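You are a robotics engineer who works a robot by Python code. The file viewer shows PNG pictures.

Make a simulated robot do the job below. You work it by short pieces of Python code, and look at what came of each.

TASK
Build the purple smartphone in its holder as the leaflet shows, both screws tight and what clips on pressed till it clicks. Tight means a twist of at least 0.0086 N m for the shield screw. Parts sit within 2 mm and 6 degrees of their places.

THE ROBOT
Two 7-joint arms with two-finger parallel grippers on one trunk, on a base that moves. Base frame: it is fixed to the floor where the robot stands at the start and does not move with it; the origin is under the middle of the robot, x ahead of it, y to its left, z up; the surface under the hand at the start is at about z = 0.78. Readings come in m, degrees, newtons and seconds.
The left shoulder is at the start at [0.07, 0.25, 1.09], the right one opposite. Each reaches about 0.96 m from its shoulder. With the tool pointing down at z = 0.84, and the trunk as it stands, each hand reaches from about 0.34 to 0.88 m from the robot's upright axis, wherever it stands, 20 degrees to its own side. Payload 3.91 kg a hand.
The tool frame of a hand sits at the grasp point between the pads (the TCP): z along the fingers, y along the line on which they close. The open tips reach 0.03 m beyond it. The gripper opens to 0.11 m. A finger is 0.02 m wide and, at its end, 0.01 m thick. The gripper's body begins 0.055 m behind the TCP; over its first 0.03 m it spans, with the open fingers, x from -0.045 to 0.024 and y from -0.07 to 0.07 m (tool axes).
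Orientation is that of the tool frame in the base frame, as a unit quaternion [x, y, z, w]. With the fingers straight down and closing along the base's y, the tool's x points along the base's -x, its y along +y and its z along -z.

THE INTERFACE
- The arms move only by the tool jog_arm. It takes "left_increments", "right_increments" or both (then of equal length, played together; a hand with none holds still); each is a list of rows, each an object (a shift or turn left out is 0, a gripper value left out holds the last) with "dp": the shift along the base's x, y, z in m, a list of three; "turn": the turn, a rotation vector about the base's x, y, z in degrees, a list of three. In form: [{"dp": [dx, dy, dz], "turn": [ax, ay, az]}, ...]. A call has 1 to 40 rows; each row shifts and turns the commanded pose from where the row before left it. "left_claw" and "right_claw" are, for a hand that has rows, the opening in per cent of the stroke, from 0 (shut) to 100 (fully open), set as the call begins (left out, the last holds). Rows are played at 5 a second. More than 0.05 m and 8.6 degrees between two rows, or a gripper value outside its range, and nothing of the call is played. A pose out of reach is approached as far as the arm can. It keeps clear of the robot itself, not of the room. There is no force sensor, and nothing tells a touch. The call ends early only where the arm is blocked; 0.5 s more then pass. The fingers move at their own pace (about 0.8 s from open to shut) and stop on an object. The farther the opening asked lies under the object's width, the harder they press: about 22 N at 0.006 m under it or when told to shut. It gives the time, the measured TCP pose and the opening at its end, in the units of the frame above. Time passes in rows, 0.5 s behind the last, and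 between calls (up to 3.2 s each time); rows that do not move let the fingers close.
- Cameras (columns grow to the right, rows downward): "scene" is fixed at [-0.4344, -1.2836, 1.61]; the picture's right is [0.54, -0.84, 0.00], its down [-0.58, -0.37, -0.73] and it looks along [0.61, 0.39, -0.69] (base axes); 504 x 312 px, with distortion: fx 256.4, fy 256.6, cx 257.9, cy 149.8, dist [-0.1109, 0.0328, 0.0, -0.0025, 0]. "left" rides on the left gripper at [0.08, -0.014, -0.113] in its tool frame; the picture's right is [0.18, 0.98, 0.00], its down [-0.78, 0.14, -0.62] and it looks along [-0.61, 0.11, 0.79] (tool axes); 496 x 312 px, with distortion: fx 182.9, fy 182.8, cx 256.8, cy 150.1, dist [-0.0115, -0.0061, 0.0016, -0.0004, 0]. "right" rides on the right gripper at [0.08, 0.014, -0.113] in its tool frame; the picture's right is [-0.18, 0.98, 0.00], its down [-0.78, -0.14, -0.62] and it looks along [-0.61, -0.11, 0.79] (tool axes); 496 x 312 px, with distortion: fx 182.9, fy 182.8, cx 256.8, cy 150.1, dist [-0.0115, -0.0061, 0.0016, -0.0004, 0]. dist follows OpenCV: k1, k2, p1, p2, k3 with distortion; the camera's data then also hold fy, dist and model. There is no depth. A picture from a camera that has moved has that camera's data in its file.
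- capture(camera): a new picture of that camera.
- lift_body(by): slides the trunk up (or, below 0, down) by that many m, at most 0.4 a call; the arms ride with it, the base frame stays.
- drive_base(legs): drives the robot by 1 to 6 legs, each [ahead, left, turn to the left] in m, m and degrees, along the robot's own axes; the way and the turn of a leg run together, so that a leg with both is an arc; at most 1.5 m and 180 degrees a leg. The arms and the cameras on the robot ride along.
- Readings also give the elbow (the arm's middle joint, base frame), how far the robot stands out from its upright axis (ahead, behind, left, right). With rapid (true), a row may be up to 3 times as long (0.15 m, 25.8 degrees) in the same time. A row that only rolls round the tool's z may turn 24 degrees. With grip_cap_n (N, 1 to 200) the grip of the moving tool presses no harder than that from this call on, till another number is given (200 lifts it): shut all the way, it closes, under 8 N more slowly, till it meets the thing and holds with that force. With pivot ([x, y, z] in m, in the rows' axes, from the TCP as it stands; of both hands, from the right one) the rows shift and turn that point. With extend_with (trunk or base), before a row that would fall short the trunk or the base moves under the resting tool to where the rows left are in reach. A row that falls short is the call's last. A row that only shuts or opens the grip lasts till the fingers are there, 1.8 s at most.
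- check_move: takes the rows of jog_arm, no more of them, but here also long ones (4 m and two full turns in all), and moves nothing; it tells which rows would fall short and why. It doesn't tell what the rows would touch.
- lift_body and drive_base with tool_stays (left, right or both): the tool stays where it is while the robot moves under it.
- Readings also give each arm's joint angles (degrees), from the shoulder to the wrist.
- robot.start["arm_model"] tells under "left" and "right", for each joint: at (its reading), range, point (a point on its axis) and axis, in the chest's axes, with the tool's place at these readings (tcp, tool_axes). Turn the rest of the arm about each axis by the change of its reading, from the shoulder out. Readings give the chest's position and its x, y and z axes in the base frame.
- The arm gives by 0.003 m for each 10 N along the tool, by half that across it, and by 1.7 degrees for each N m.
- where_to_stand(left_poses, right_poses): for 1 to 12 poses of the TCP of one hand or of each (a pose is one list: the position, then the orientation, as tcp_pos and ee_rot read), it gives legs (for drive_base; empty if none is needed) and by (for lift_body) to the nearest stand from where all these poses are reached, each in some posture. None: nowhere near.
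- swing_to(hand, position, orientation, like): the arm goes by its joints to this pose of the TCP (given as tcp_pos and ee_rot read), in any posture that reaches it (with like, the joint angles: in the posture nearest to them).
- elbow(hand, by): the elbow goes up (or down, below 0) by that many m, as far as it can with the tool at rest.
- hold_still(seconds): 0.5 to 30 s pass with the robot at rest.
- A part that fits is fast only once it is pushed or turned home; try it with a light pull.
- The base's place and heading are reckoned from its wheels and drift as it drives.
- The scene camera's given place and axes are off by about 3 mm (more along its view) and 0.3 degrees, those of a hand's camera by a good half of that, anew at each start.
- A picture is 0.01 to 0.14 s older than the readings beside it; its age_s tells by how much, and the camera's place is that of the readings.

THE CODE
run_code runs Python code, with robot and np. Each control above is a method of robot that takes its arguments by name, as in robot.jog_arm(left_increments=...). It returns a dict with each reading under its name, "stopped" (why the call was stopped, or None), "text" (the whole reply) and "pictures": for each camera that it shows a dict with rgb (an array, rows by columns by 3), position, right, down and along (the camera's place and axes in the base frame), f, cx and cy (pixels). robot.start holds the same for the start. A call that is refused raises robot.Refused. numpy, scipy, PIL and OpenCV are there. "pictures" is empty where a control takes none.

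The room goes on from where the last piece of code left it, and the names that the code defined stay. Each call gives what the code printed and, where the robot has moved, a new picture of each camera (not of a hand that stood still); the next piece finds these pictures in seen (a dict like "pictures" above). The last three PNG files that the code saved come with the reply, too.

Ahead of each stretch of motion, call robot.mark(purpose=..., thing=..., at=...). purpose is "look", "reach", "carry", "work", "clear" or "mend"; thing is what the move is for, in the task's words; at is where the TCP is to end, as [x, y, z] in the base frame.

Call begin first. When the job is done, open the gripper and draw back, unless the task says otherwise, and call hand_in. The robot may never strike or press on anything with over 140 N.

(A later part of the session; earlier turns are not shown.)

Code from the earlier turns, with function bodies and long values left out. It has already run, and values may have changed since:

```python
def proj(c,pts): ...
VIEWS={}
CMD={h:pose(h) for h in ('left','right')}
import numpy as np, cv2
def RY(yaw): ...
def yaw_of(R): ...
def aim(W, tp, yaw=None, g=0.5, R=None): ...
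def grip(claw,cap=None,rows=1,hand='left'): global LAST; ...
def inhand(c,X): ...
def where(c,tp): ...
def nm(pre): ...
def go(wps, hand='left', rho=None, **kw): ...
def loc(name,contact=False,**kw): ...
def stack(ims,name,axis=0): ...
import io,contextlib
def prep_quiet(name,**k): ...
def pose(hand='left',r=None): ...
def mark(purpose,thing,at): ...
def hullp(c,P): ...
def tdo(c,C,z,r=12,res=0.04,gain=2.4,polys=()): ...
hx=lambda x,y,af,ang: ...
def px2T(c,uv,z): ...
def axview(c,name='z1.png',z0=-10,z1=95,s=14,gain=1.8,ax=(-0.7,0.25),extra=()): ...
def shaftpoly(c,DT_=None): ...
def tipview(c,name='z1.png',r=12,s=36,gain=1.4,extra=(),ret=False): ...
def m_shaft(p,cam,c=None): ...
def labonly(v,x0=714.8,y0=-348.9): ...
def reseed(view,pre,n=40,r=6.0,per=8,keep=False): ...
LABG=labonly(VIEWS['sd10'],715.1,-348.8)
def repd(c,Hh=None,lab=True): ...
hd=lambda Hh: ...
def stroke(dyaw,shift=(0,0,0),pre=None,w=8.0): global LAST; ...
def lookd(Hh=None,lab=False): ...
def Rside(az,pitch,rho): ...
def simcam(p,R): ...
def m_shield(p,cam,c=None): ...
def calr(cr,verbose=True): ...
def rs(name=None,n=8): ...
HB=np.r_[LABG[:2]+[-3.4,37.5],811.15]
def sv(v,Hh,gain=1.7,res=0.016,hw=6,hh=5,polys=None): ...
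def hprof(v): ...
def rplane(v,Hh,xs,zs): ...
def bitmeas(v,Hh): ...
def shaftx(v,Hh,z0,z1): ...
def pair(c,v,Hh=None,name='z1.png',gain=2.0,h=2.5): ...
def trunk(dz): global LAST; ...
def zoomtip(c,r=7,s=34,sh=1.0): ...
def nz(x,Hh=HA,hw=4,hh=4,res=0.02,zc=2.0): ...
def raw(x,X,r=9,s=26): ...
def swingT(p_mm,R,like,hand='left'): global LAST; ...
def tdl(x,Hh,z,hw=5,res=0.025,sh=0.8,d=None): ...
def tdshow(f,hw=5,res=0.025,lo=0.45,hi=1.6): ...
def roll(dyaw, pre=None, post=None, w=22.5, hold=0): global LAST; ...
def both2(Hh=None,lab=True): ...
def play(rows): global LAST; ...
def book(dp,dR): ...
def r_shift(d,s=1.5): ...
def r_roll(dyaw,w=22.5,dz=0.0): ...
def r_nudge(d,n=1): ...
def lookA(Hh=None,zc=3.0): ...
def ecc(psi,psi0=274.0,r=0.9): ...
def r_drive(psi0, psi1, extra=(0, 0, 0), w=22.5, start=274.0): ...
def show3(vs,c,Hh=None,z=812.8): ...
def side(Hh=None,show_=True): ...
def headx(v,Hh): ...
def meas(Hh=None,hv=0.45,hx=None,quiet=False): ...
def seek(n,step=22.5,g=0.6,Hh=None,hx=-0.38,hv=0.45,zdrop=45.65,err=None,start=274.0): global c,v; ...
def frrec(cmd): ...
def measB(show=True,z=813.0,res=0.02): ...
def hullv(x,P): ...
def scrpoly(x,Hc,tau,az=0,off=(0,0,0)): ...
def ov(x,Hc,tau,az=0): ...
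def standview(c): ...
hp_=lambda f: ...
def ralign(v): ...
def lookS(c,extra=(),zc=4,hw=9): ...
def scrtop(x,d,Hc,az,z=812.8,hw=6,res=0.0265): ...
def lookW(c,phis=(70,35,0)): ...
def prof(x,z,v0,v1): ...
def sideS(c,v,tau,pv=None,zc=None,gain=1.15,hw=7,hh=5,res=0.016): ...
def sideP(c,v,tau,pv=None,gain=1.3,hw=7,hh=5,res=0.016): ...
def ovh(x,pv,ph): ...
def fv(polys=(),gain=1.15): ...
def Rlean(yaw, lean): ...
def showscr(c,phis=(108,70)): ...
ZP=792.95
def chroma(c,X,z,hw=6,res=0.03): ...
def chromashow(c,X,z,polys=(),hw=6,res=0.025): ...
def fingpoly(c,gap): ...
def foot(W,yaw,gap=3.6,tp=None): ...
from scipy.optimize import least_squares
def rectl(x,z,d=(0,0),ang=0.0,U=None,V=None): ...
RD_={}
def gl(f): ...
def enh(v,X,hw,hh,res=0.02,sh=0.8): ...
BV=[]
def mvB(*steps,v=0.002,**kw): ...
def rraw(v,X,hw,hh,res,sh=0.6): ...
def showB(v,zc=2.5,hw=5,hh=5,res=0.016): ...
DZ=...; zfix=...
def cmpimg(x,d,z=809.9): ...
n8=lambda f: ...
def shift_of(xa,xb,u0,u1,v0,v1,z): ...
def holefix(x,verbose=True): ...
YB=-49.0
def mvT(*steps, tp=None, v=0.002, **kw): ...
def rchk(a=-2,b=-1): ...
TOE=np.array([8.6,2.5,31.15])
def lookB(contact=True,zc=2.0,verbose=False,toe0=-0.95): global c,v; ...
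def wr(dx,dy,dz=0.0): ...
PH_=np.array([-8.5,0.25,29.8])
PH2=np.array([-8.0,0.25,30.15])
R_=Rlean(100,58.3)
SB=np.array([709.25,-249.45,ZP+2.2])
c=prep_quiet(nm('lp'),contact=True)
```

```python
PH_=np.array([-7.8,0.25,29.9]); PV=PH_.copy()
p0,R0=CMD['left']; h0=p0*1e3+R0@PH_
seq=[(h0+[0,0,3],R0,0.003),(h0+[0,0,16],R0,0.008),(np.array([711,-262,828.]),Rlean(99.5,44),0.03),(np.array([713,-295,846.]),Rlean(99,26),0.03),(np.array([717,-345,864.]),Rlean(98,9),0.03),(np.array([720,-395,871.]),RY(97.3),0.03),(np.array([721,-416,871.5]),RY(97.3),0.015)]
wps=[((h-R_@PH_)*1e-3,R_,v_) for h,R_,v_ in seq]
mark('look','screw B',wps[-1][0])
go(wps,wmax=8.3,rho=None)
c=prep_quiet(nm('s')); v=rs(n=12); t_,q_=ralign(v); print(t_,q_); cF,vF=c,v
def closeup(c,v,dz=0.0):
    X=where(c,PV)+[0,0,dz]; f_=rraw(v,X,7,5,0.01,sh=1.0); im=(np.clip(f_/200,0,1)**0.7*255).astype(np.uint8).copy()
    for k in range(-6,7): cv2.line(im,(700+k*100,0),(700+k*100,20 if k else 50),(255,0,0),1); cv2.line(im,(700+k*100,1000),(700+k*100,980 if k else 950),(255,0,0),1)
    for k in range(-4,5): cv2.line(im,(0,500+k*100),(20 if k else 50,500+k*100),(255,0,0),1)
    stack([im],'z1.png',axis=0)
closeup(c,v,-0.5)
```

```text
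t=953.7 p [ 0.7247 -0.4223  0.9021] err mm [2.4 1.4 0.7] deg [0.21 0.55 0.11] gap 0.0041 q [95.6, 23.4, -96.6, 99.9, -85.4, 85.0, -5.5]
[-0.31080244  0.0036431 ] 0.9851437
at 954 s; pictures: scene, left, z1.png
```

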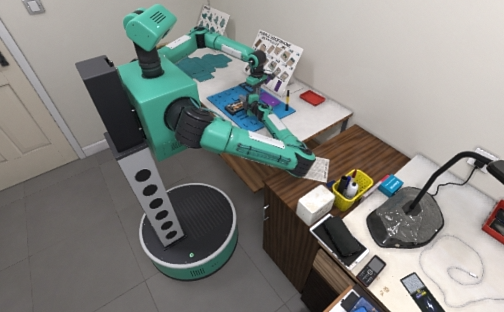

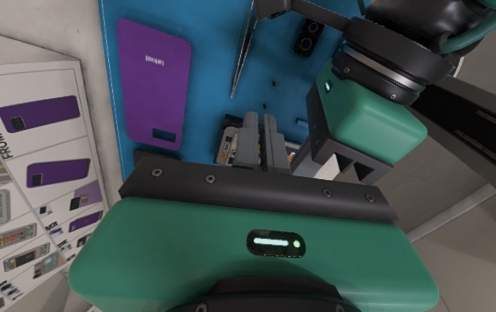

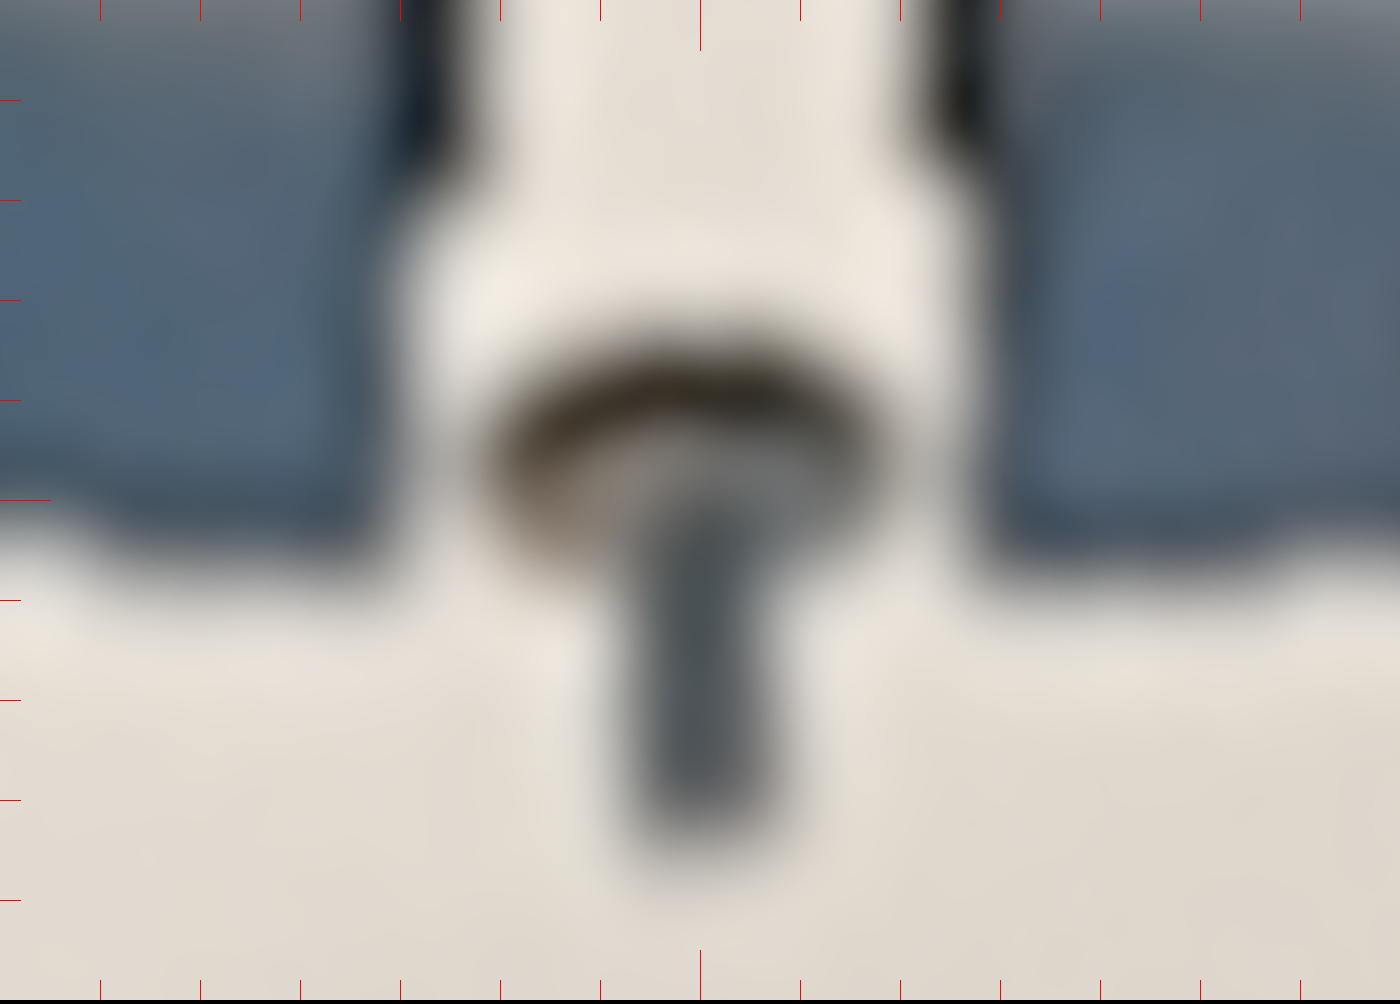

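```python
h0=where(c,PH_); wps=[]
for s_ in np.linspace(0,1,7)[1:]:
    R_=RY(97.3+(6-97.3)*s_); wps.append(((h0+np.array([-1,1,-1.5])*s_-R_@PH_)*1e-3,R_,0.04))
go(wps,wmax=8.0,rho=None)
c=prep_quiet(nm('s')); v=rs(n=12); t_,q_=ralign(v); print(t_,q_,where(c,PH_).round(1),yaw_of(c['R']),np.degrees(c['R'][:2,2])); cS,vS=c,v
closeup(c,v,0.0)
```

```text
t=956.6 p [ 0.7118 -0.4144  0.9015] err mm [-1.3  1.2  0.4] deg [-0.16  0.2  -0.2 ] gap 0.0041 q [93.7, 25.2, -94.6, 102.9, -87.4, 86.1, -95.6]
[-0.28834494 -0.05847941] 0.98539484 [ 720.3 -412.9  870.4] 5.869661383296836 [-0.181812   -0.08908095]
at 957 s; pictures: scene, left, z1.png
```

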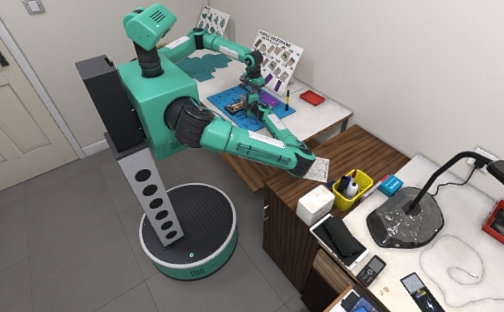

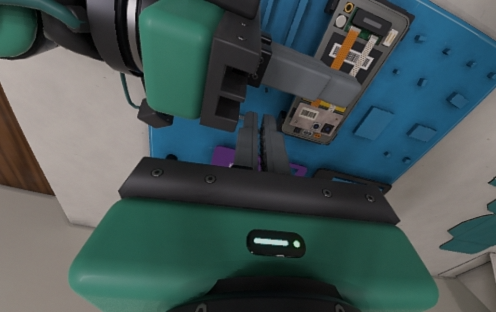

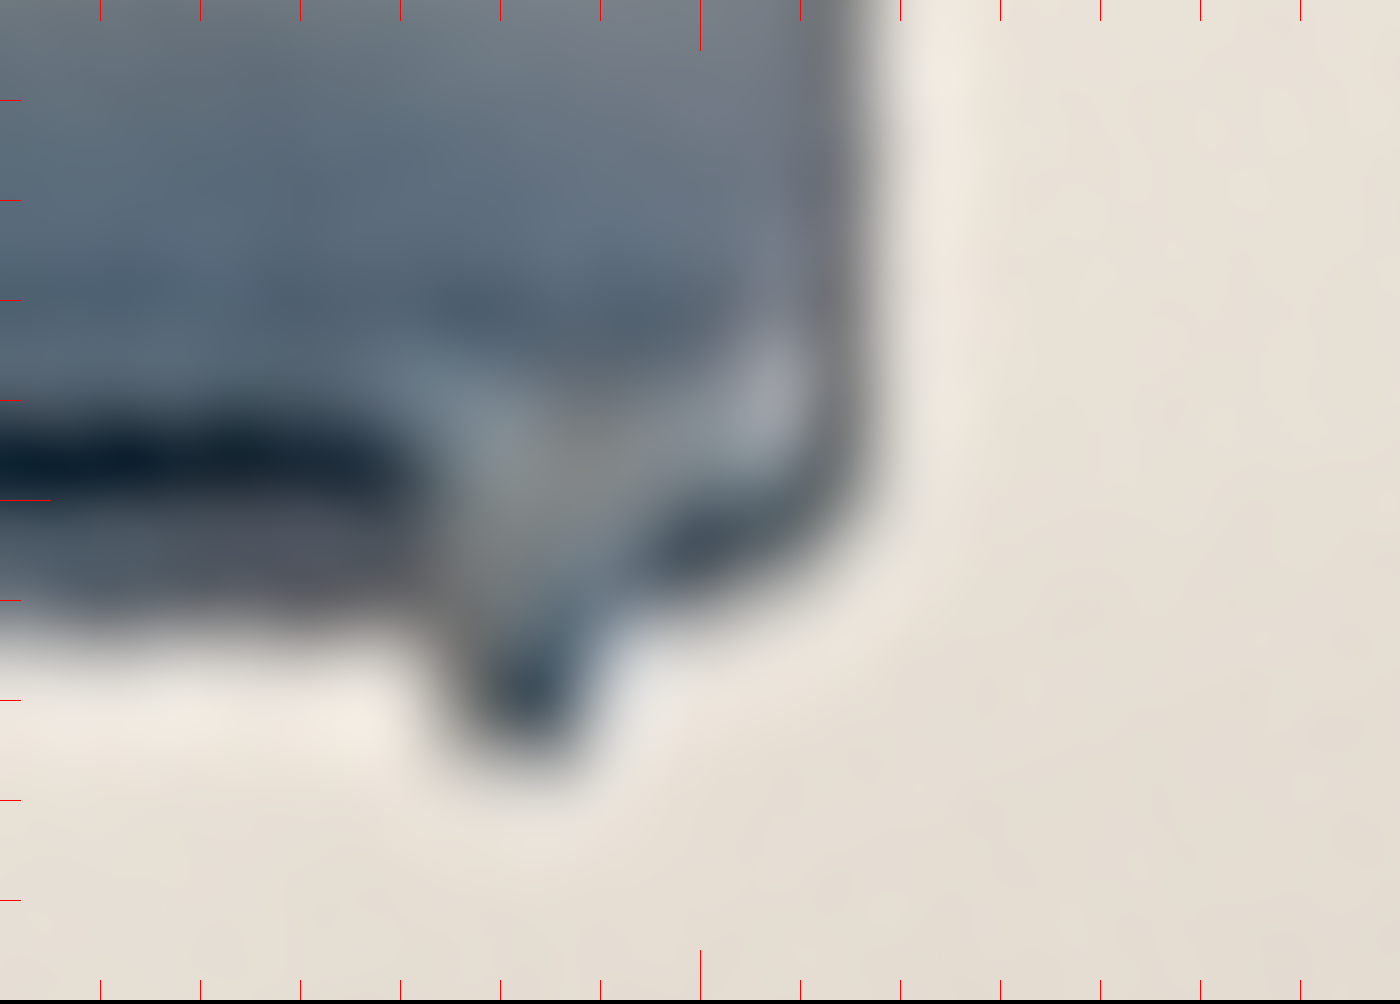

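```python
def patchshift(x,ks,u0,u1,v0,v1,z,W=None):
    U,V=np.meshgrid(np.arange(u0,u1,0.1),np.arange(v1,v0,-0.1)); T=np.mean([gl(rectl(VIEWS[k],z,RD_[k][:2]-LABG[:2],0,U,V)[0]) for k in ks],0)
    uv=proj(x,np.c_[U.ravel(),V.ravel(),np.full(U.size,z)]*1e-3).reshape(*U.shape,2); w=((uv[...,1]>2.5)&(uv[...,0]>2)).astype(float)
    if w.mean()<0.3: return None
    B=np.stack([T,np.ones_like(T),U-U.mean(),V-V.mean()],-1).reshape(-1,4)*w.reshape(-1,1); Q,_=np.linalg.qr(B)
    def res_(d):
        g=cv2.GaussianBlur(gl(rectl(x,z,d,0,U,V)[0]),(0,0),3); yy=(g*w).ravel(); return (Q@(Q.T@yy)-yy)/np.std(g[w>0])/np.sqrt(w.sum())
    s_=least_squares(res_,[0.05,0.05],x_scale=0.2,jac=lambda d:np.stack([(res_(d+e_)-res_(d-e_))/0.2 for e_ in (np.array([.1,0]),np.array([0,.1]))],1),max_nfev=10); return s_.x
ks=['sd_327','sd_339','sd_349','sd_393','sd_409']
for k in ['pd_494','pd_495','pd_496','pd_497','pd_498','pd_499','pd_501']:
    x=VIEWS[k]; f_,_=tdl(x,HB,810.7,hw=2.5,res=0.05,d=np.zeros(2),sh=0.0); g=f_[...,2]; w=np.clip(np.percentile(g,25)*0.75-g,0,None); a=np.arange(-2.5,2.5,0.05)+0.025; U,V=np.meshgrid(a,-a); b=np.array([(w*U).sum(),(w*V).sum()])/w.sum()
    r1=patchshift(x,ks,706,715,-339.5,-334,811.15); r2=patchshift(x,ks,722,732,-321,-311,813); r3=patchshift(x,ks,693,702,-317,-304,809.9)
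    print(k,'bore',b.round(2),'| minus label',None if r1 is None else (b-r1).round(2),'minus lens',(b-r2).round(2),'minus stripe',(b-r3).round(2))
```

```text
pd_494 bore [ 0.28 -0.39] | minus label None minus lens [ 0.04 -0.13] minus stripe [0.06 0.03]
pd_495 bore [ 0.12 -0.34] | minus label None minus lens [-0.01 -0.12] minus stripe [0.04 0.14]
pd_496 bore [-0.05 -0.44] | minus label [-0.06 -0.19] minus lens [-0.06 -0.23] minus stripe [0.01 0.11]
pd_497 bore [-0.02 -0.42] | minus label [-0.2  -0.32] minus lens [ 0.02 -0.18] minus stripe [0.03 0.1 ]
pd_498 bore [-0.14 -0.44] | minus label [-0.07 -0.29] minus lens [-0.16 -0.17] minus stripe [-0.06  0.1 ]
pd_499 bore [ 0.08 -0.4 ] | minus label None minus lens [-0.02 -0.18] minus stripe [0.02 0.07]
pd_501 bore [ 0.15 -0.46] | minus label None minus lens [ 0.02 -0.25] minus stripe [0.06 0.01]
at 957 s; pictures: none, as the robot has not moved
```

```python
TIPB=np.array([-6.82,0.05,34.15]); TH=19.0; BO=np.array([-0.05,-0.15,0]); BIAS=np.array([0.08,-0.04])
def lookB(contact=True,zc=2.0,verbose=False,toe0=-0.95):
    global c,v
    with contextlib.redirect_stdout(io.StringIO()): c=loc(nm('s'),n=6,contact=contact)
    pr,Rr=pose('left'); toe=where(c,[8.2,2.5,29.7])[2]-1.5-809.7
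    buf=io.StringIO()
    with contextlib.redirect_stdout(buf): holefix(c,True)
    sc=float(buf.getvalue().split('scale')[-1]); dzs=-sc*135; dzt=toe0-toe; dz=dzs if not contact or abs(dzt-dzs)>0.7 else 0.5*(dzs+dzt)
    x=zfix(c,c['p'][2]*1e3+dz); dh=holefix(x,verbose); c['d']=dh; H=HB+np.r_[dh,0]+BO
    o=x['position']*1e3; r=H-o; t=where(x,TIPB)+r*(DZ[0]/r[2])-H; a=np.radians(YB+180); tt=np.array([t[0]*np.cos(a)+t[1]*np.sin(a),t[0]*np.sin(a)-t[1]*np.cos(a)])+BIAS
    print('tip-bore: x %.2f y %.2f  height %.2f | dz scale %.2f toe %.2f | reading %.2f off'%(tt[0],tt[1],t[2],dzs,dzt,(pr*1e3+Rr@TIPB)[2]-HB[2]),(c['off']+[0,0,dz]).round(2),'dh',dh.round(2),'gap',c['gap'],'img x %.2f'%(-0.56*tt[0]+0.83*tt[1]-0.5),'lean %.2f'%np.degrees(np.arcsin(-c['R'][2,0])),'side %.2f'%np.degrees(c['R'][2,1]))
    v=rs(n=16); t_,q_=ralign(v); BV.append((c,v,tt,t)); print('   reg',t_.round(2))
    stack([showB(x[1],zc=zc) for x in BV[-2:]],'z1.png',axis=0); return np.array([tt[0],tt[1],t[2]])
hs=[(np.array([717,-370,864.]),Rlean(0,-3),0.03),(np.array([713.5,-325,845.]),Rlean(-18,-9),0.02),(HB+[0,0,13],Rlean(-40,-16),0.012),(HB+[-0.3,0.2,4.0],Rlean(-49,-TH),0.004)]
wps=[((h-R_@TIPB)*1e-3,R_,v_) for h,R_,v_ in hs]
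mark('carry','screw B',aim(HB-[0,0,2],TIPB,R=Rlean(-49,-9))[0])
x=go(wps,check=True,wmax=8.0)
if 'every row' in x['text']:
    go(wps,wmax=8.0,rho=0.4); e=lookB(contact=False,zc=4.5,verbose=True)
```

```text
11 every row is in reach
t=959.3 p [ 0.6998 -0.2982  0.8466] err mm [-0.1 -0.4  1.4] deg [-0.31 -0.14  0.18] gap 0.0041 q [87.3, 50.6, -97.6, 120.2, -104.7, 64.7, -155.2]
   lab [0.   0.49] res 0.22
   spk [-0.02  0.83] res 0.31
   jack [0.15 0.94] res 0.44
   sock [-0.02  0.16] res 0.29
   flexO [-0.12  0.59] res 0.20
   rimN [-2.29  0.88] res 0.24
   hole shift [0.03 0.48] ang -0.07 scale -0.0008
tip-bore: x 0.98 y -0.49  height 5.67 | dz scale -0.76 toe -5.57 | reading 5.48 off [-0.58  1.03  0.83] dh [0.03 0.48] gap 0.0041 img x -1.45 lean 19.30 side 0.03
   reg [-0.56 -0.06]
at 959 s; pictures: scene, left, z1.png
```

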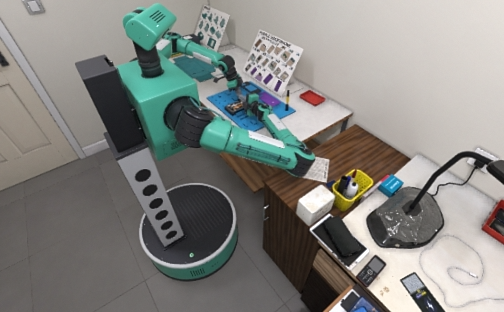

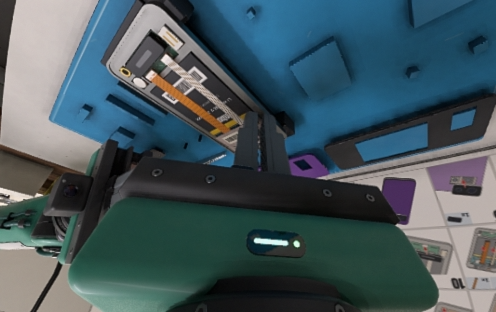

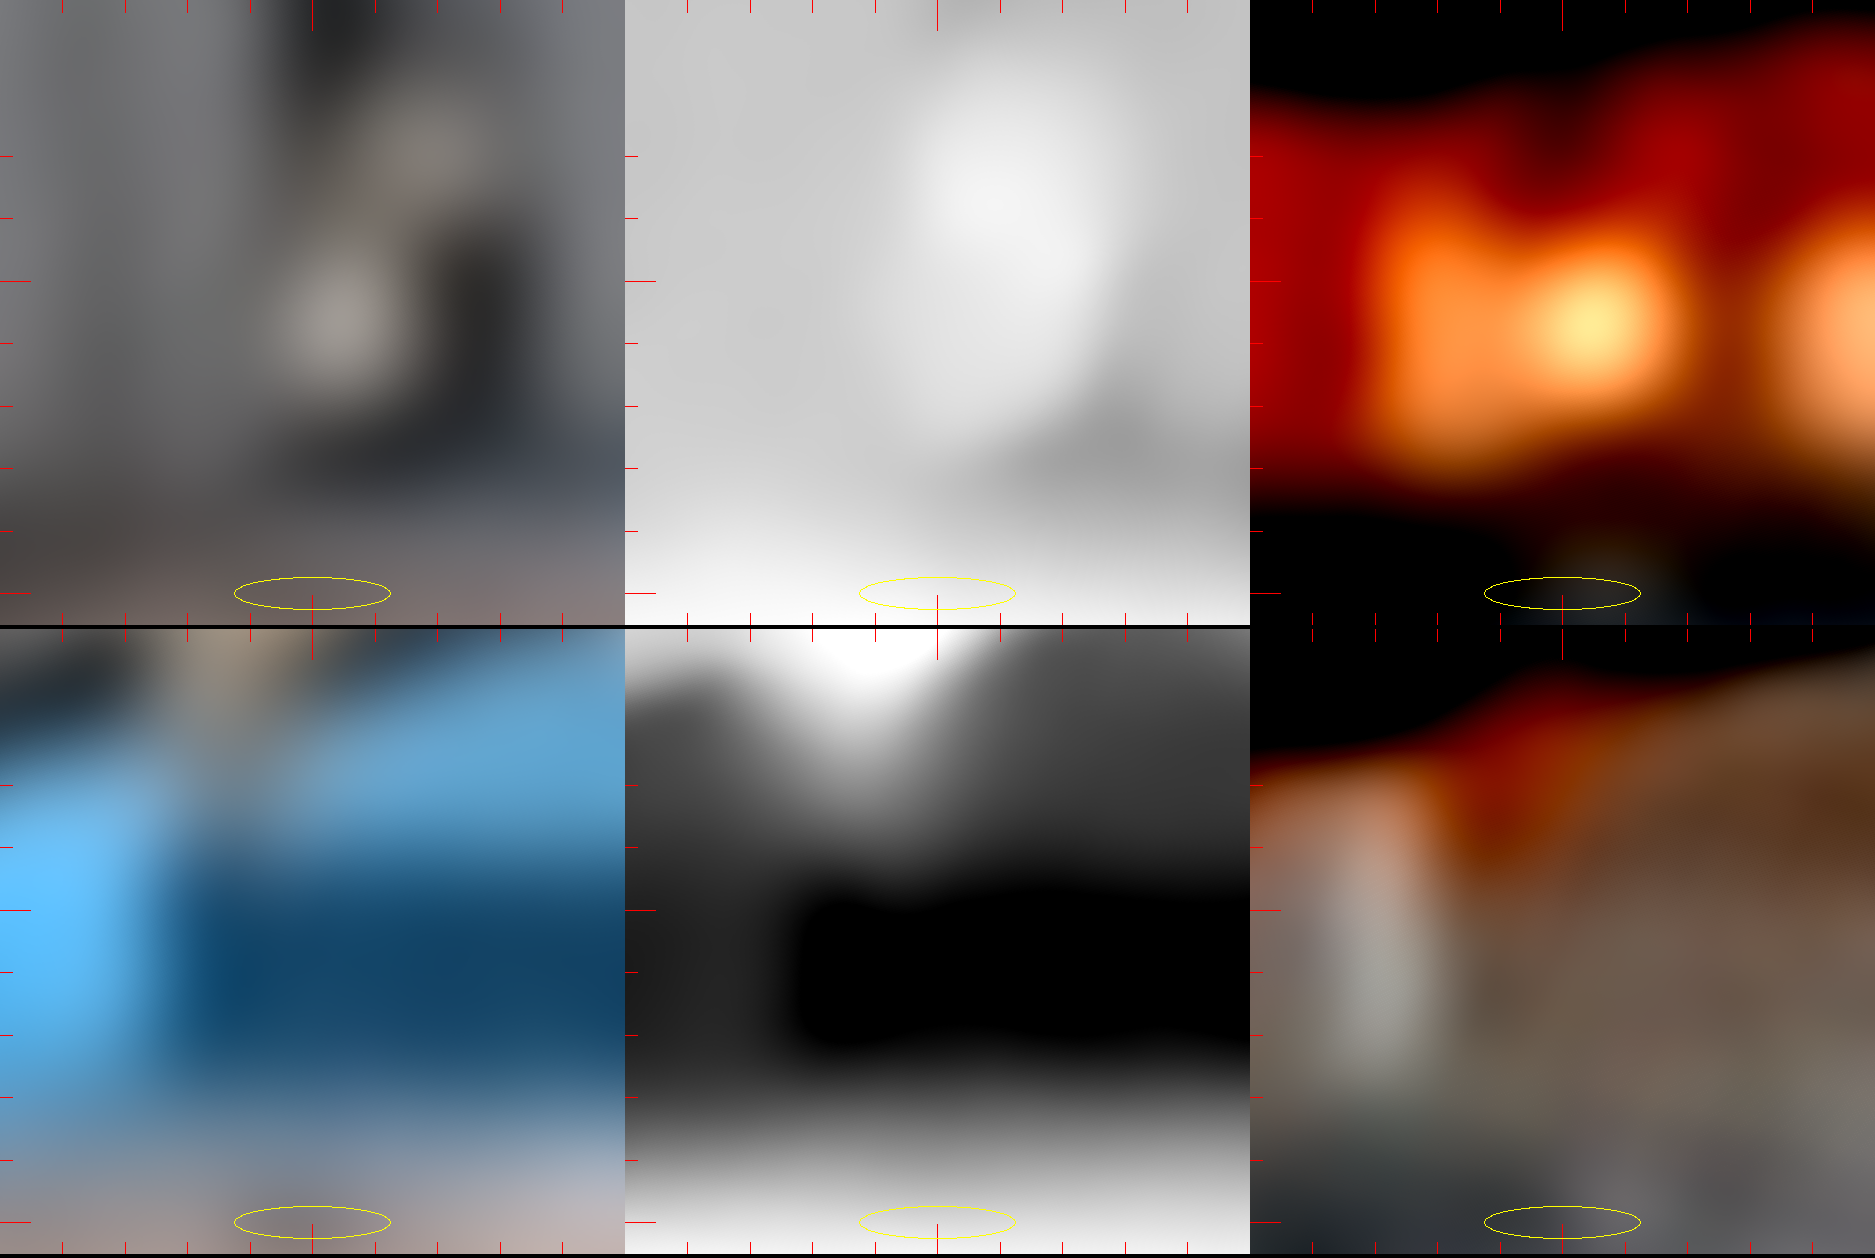

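```python
holefix_2=holefix
xr=BV[3][0]; 
def fit_patches(x,PR):
    out={}
    for n_,(U,V,z,T,W_) in PR.items():
        w=W_.astype(float); w[:3]=0; w[-3:]=0; w[:,:3]=0; w[:,-3:]=0; B=np.stack([T,np.ones_like(T),U-U.mean(),V-V.mean()],-1).reshape(-1,4)*w.reshape(-1,1); Q,_=np.linalg.qr(B)
        def res_(d):
            g=gl(rectl(x,z,d,0,U,V)[0]); yy=(g*w).ravel(); return (Q@(Q.T@yy)-yy)/np.std(g[w>0])/np.sqrt(w.sum())
        s_=least_squares(res_,[-0.2,0.3],x_scale=0.2,jac=lambda d:np.stack([(res_(d+e_)-res_(d-e_))/0.2 for e_ in (np.array([.1,0]),np.array([0,.1]))],1),max_nfev=10)
        out[n_]=(np.array([(U*w).sum()/w.sum(),(V*w).sum()/w.sum(),z]),s_.x,np.linalg.norm(s_.fun))
    return out
PATCH3={'lab':(706,718,-364,-349,811.15),'li':(670,682,-318,-307,809.9),'v85':(671,681,-338,-329,809.9),'nbu':(682,703,-338.5,-329,809.9),'barS':(635,654,-361,-352.5,809.9),'barN':(636,655,-317.5,-307,809.9),'barM':(636,655,-337.5,-328.5,809.9),'yelS':(691,703,-366,-353.5,809.9),'mah':(668,681,-361,-352.5,809.9)}
PREF3={}
for n_,(a,b,c0,d0,z) in PATCH3.items():
    U,V=np.meshgrid(np.arange(a,b,0.16),np.arange(d0,c0,-0.16)); W_=np.ones_like(U,bool)
    if n_=='lab': W_=((U-702.8)*1.08+(V+349)<6.0)
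    PREF3[n_]=(U,V,z,gl(rectl(xr,z,(-0.19+0.4*np.pi/180*37.5,0.72),0.40,U,V)[0]),W_)
def holefix(x,verbose=True):
    o=fit_patches(x,PREF3); A=[];y=[]
    for n_,(X,d,r_) in o.items():
        pu,pv_=X[:2]-HB[:2]; wu,wv={'lab':(2,2),'barM':(1,0.4),'nbu':(1.2,0.8),'yelS':(1,0.7)}.get(n_,(1,1))
        A+=[np.array([1,0,-pv_,pu])*wu,np.array([0,1,pu,pv_])*wv]; y+=[d[0]*wu,d[1]*wv]
    co=np.linalg.lstsq(np.array(A,float),np.array(y),rcond=None)[0]
    if verbose:
        print('   '+' '.join('%s %s'%(n_,(d-co[:2]-co[2]*np.array([-(X[1]-HB[1]),X[0]-HB[0]])-co[3]*(X[:2]-HB[:2])).round(2)) for n_,(X,d,r_) in o.items()))
        print('   hole shift',co[:2].round(2),'ang %.2f scale %.4f'%(np.degrees(co[2]),co[3]))
    return co[:2]
for i in (3,4,6,7,-4,-3,-2,-1):
    x_=BV[i][0]; print(i,'lean %.1f'%np.degrees(np.arcsin(-x_['R'][2,0])),'toe %.2f'%(where(x_,[8.2,2.5,29.7])[2]-1.5-809.7),'old',holefix_2(x_,False).round(2)); holefix(x_)
```

```text
3 lean -0.1 toe 2.02 old [-0.19  0.72]
   lab [-0.01  0.01] li [0.02 0.01] v85 [-0. -0.] nbu [ 0.01 -0.02] barS [-0.02 -0.02] barN [0.01 0.  ] barM [-0. -0.] yelS [ 0.   -0.01] mah [-0.   -0.01]
   hole shift [-0.21  0.69] ang 0.40 scale -0.0004
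4 lean 11.2 toe 3.21 old [-0.53  0.93]
   lab [-0.01  0.04] li [ 0.12 -0.04] v85 [-0.01  0.  ] nbu [0.1  0.08] barS [-0.03 -0.16] barN [0.04 0.02] barM [-0.  -0.1] yelS [-0.05 -0.02] mah [-0.19  0.  ]
   hole shift [-0.59  0.59] ang 0.39 scale -0.0050
6 lean 15.2 toe -0.72 old [-0.49  0.97]
   lab [-0.01  0.04] li [0.11 0.08] v85 [-0.05 -0.05] nbu [0.08 0.01] barS [-0.03 -0.09] barN [0.05 0.02] barM [ 0.02 -0.06] yelS [-0.09  0.03] mah [-0.07 -0.14]
   hole shift [-0.41  0.62] ang 0.29 scale -0.0024
7 lean 15.2 toe -0.83 old [-0.43  1.09]
   lab [-0.04  0.03] li [0.1  0.11] v85 [-0.09  0.05] nbu [ 0.09 -0.03] barS [-0.02 -0.12] barN [0.05 0.  ] barM [ 0.03 -0.07] yelS [-0.03  0.05] mah [-0.   -0.15]
   hole shift [-0.43  0.74] ang 0.37 scale -0.0025
-4 lean 12.8 toe -1.06 old [-0.33  0.98]
   lab [ 0.02 -0.02] li [ 0.04 -0.12] v85 [-0.11  0.08] nbu [0.   0.19] barS [ 0.04 -0.08] barN [0.03 0.03] barM [ 0.03 -0.04] yelS [ 0.02 -0.04] mah [-0.12  0.07]
   hole shift [-0.49  0.75] ang 0.44 scale -0.0026
-3 lean 11.3 toe -0.98 old [-0.41  0.8 ]
   lab [-0.02 -0.  ] li [0.12 0.05] v85 [-0.06  0.03] nbu [0.04 0.09] barS [ 0.01 -0.12] barN [ 0.03 -0.04] barM [ 0.01 -0.08] yelS [0.02 0.08] mah [-0.13  0.01]
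   hole shift [-0.47  0.57] ang 0.35 scale -0.0033
-2 lean 9.1 toe -0.97 old [-0.24  0.73]
   lab [-0.04  0.03] li [0.08 0.1 ] v85 [-0.05  0.06] nbu [0.07 0.02] barS [ 0.   -0.08] barN [ 0.06 -0.01] barM [ 0.02 -0.07] yelS [0.03 0.03] mah [-0.07 -0.2 ]
   hole shift [-0.34  0.58] ang 0.41 scale -0.0014
-1 lean 19.3 toe 4.62 old [0.02 0.47]
   lab [-0.02 -0.04] li [-0.06  0.07] v85 [-0.11  0.24] nbu [0.01 0.17] barS [ 0.1  -0.07] barN [ 0.04 -0.01] barM [ 0.06 -0.04] yelS [-0.07 -0.03] mah [ 0.1  -0.15]
   hole shift [-0.09  0.34] ang 0.17 scale 0.0015
at 959 s; pictures: none, as the robot has not moved
```

```python
holefix_3=holefix
def lookB(contact=True,zc=2.0,toe0=-0.95,dz=None):
    global c,v
    with contextlib.redirect_stdout(io.StringIO()): c=loc(nm('s'),n=6,contact=contact)
    pr,Rr=pose('left'); toe=where(c,[8.2,2.5,29.7])[2]-1.5-809.7; dzt=toe0-toe; dz=(dzt if contact else 0.0) if dz is None else dz
    x=zfix(c,c['p'][2]*1e3+dz); buf=io.StringIO()
    with contextlib.redirect_stdout(buf): d3=holefix_3(x,True); d2=holefix_2(x,True)
    scs=[float(l.split('scale')[-1]) for l in buf.getvalue().splitlines() if 'scale' in l]
    dh=0.65*d3+0.35*d2; c['d']=dh; H=HB+np.r_[dh,0]+BO
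    o=x['position']*1e3; r=H-o; t=where(x,TIPB)+r*(DZ[0]/r[2])-H; a=np.radians(YB+180); tt=np.array([t[0]*np.cos(a)+t[1]*np.sin(a),t[0]*np.sin(a)-t[1]*np.cos(a)])+BIAS
    print('tip-bore: x %.2f y %.2f  height %.2f | toe dz %.2f scale dz %.2f %.2f | reading %.2f off'%(tt[0],tt[1],t[2],dzt,dz-scs[0]*135,dz-scs[1]*135,(pr*1e3+Rr@TIPB)[2]-HB[2]),(c['off']+[0,0,dz]).round(2),'d3-d2',(d3-d2).round(2),'gap',c['gap'],'img x %.2f'%(-0.56*tt[0]+0.83*tt[1]-0.5),'lean %.2f'%np.degrees(np.arcsin(-c['R'][2,0])),'side %.2f'%np.degrees(c['R'][2,1]))
    v=rs(n=16); t_,q_=ralign(v); BV.append((c,v,tt,t)); print('   reg',t_.round(2))
    stack([showB(x[1],zc=zc) for x in BV[-2:]],'z1.png',axis=0); return np.array([tt[0],tt[1],t[2]])
mvT((-0.6,0.2,-2.0),(-0.6,0.2,-5.1),v=0.0022)
e=lookB(zc=3.5)
```

```text
tip-bore: x 0.59 y -0.74  height 0.87 | toe dz -0.44 scale dz -0.02 -0.71 | reading 0.98 off [-0.89  0.55  0.96] d3-d2 [-0.18 -0.14] gap 0.0041 img x -1.44 lean 19.30 side -0.04
   reg [-0.43 -0.13]
at 960 s; pictures: scene, left, z1.png
```

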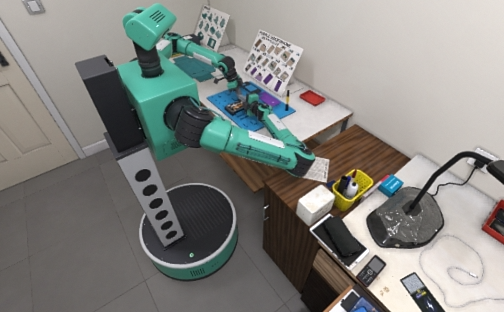

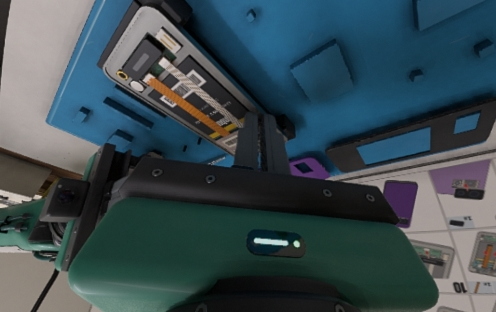

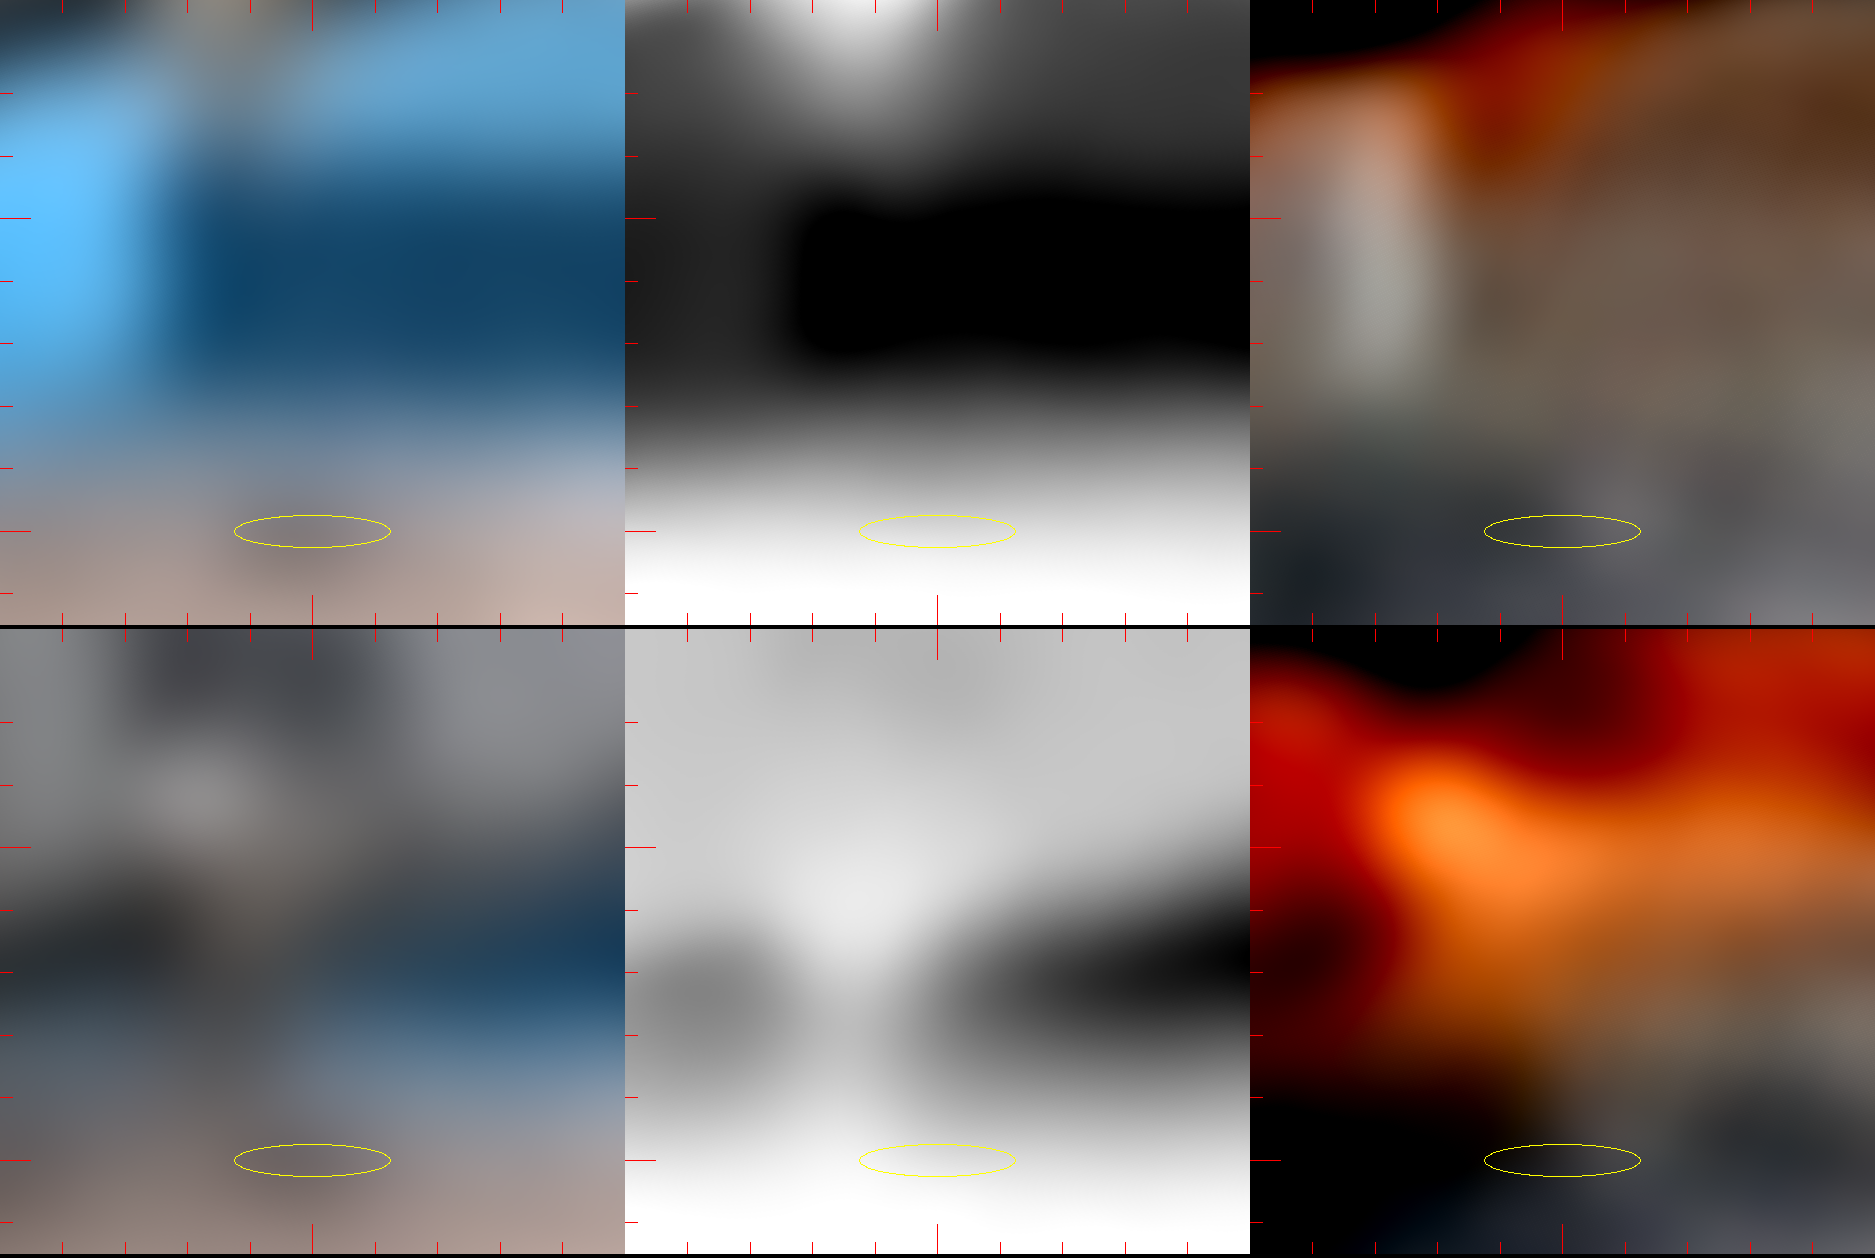

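```python
wr(-0.45,0.65); e=lookB(zc=2.5)
```

```text
tip-bore: x 0.17 y 0.23  height 0.86 | toe dz -0.30 scale dz 0.41 -0.30 | reading 0.58 off [-0.59  0.46  0.84] d3-d2 [ 0.08 -0.3 ] gap 0.0041 img x -0.41 lean 19.28 side -0.06
   reg [-0.46 -0.09]
at 961 s; pictures: scene, z1.png
```

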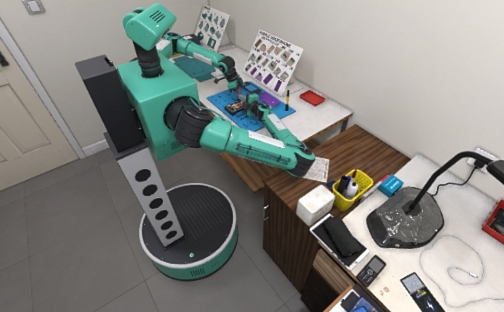

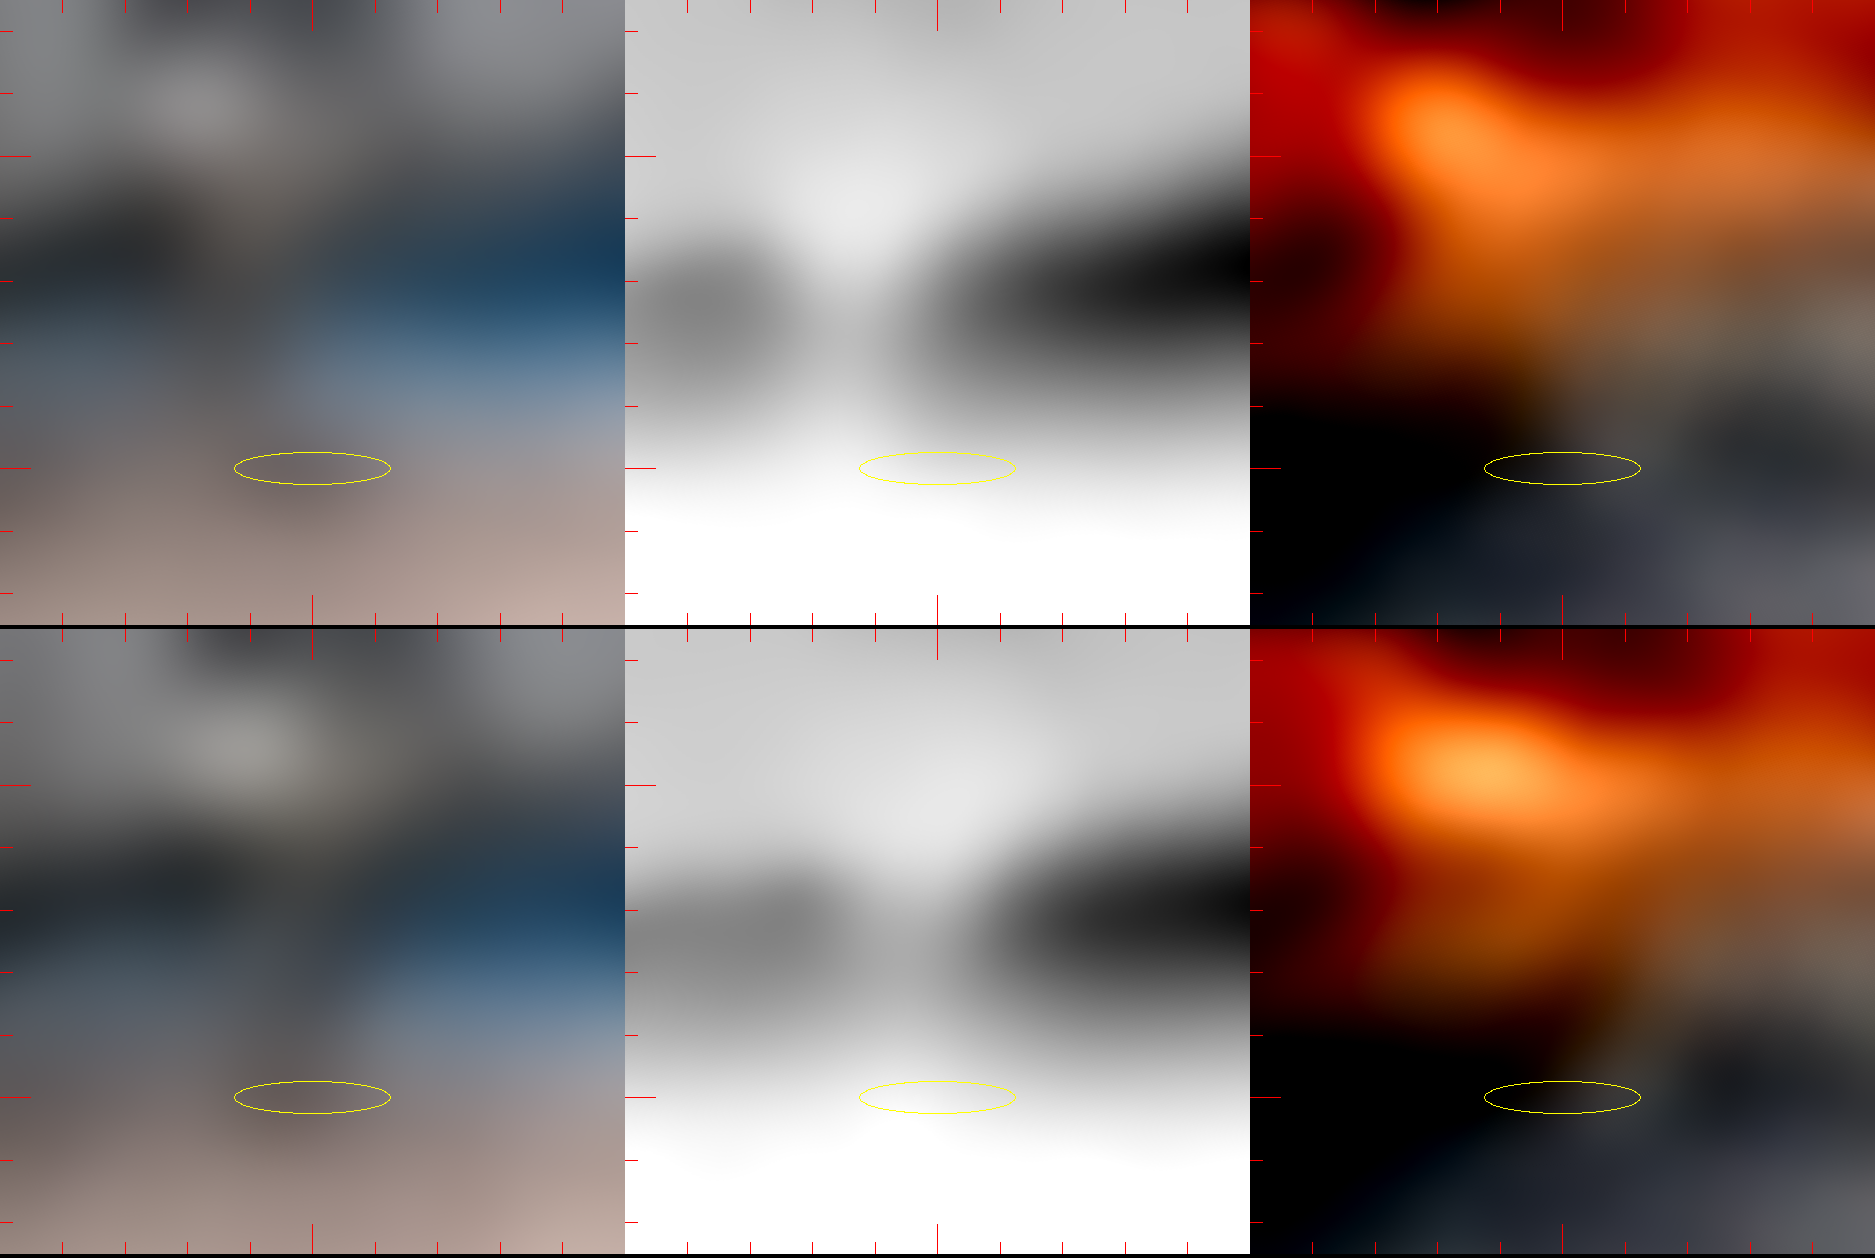

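```python
wr(0,-0.15); mvT((0,0,-0.9),tp=TOE,v=0.002); e=lookB(zc=2.5)
```

```text
tip-bore: x 0.38 y 0.13  height 0.87 | toe dz -0.36 scale dz 0.00 -0.60 | reading 0.48 off [-0.61  0.8   1.74] d3-d2 [-0.13 -0.14] gap 0.0041 img x -0.61 lean 19.31 side -0.08
   reg [-0.37 -0.35]
at 962 s; pictures: scene, z1.png
```

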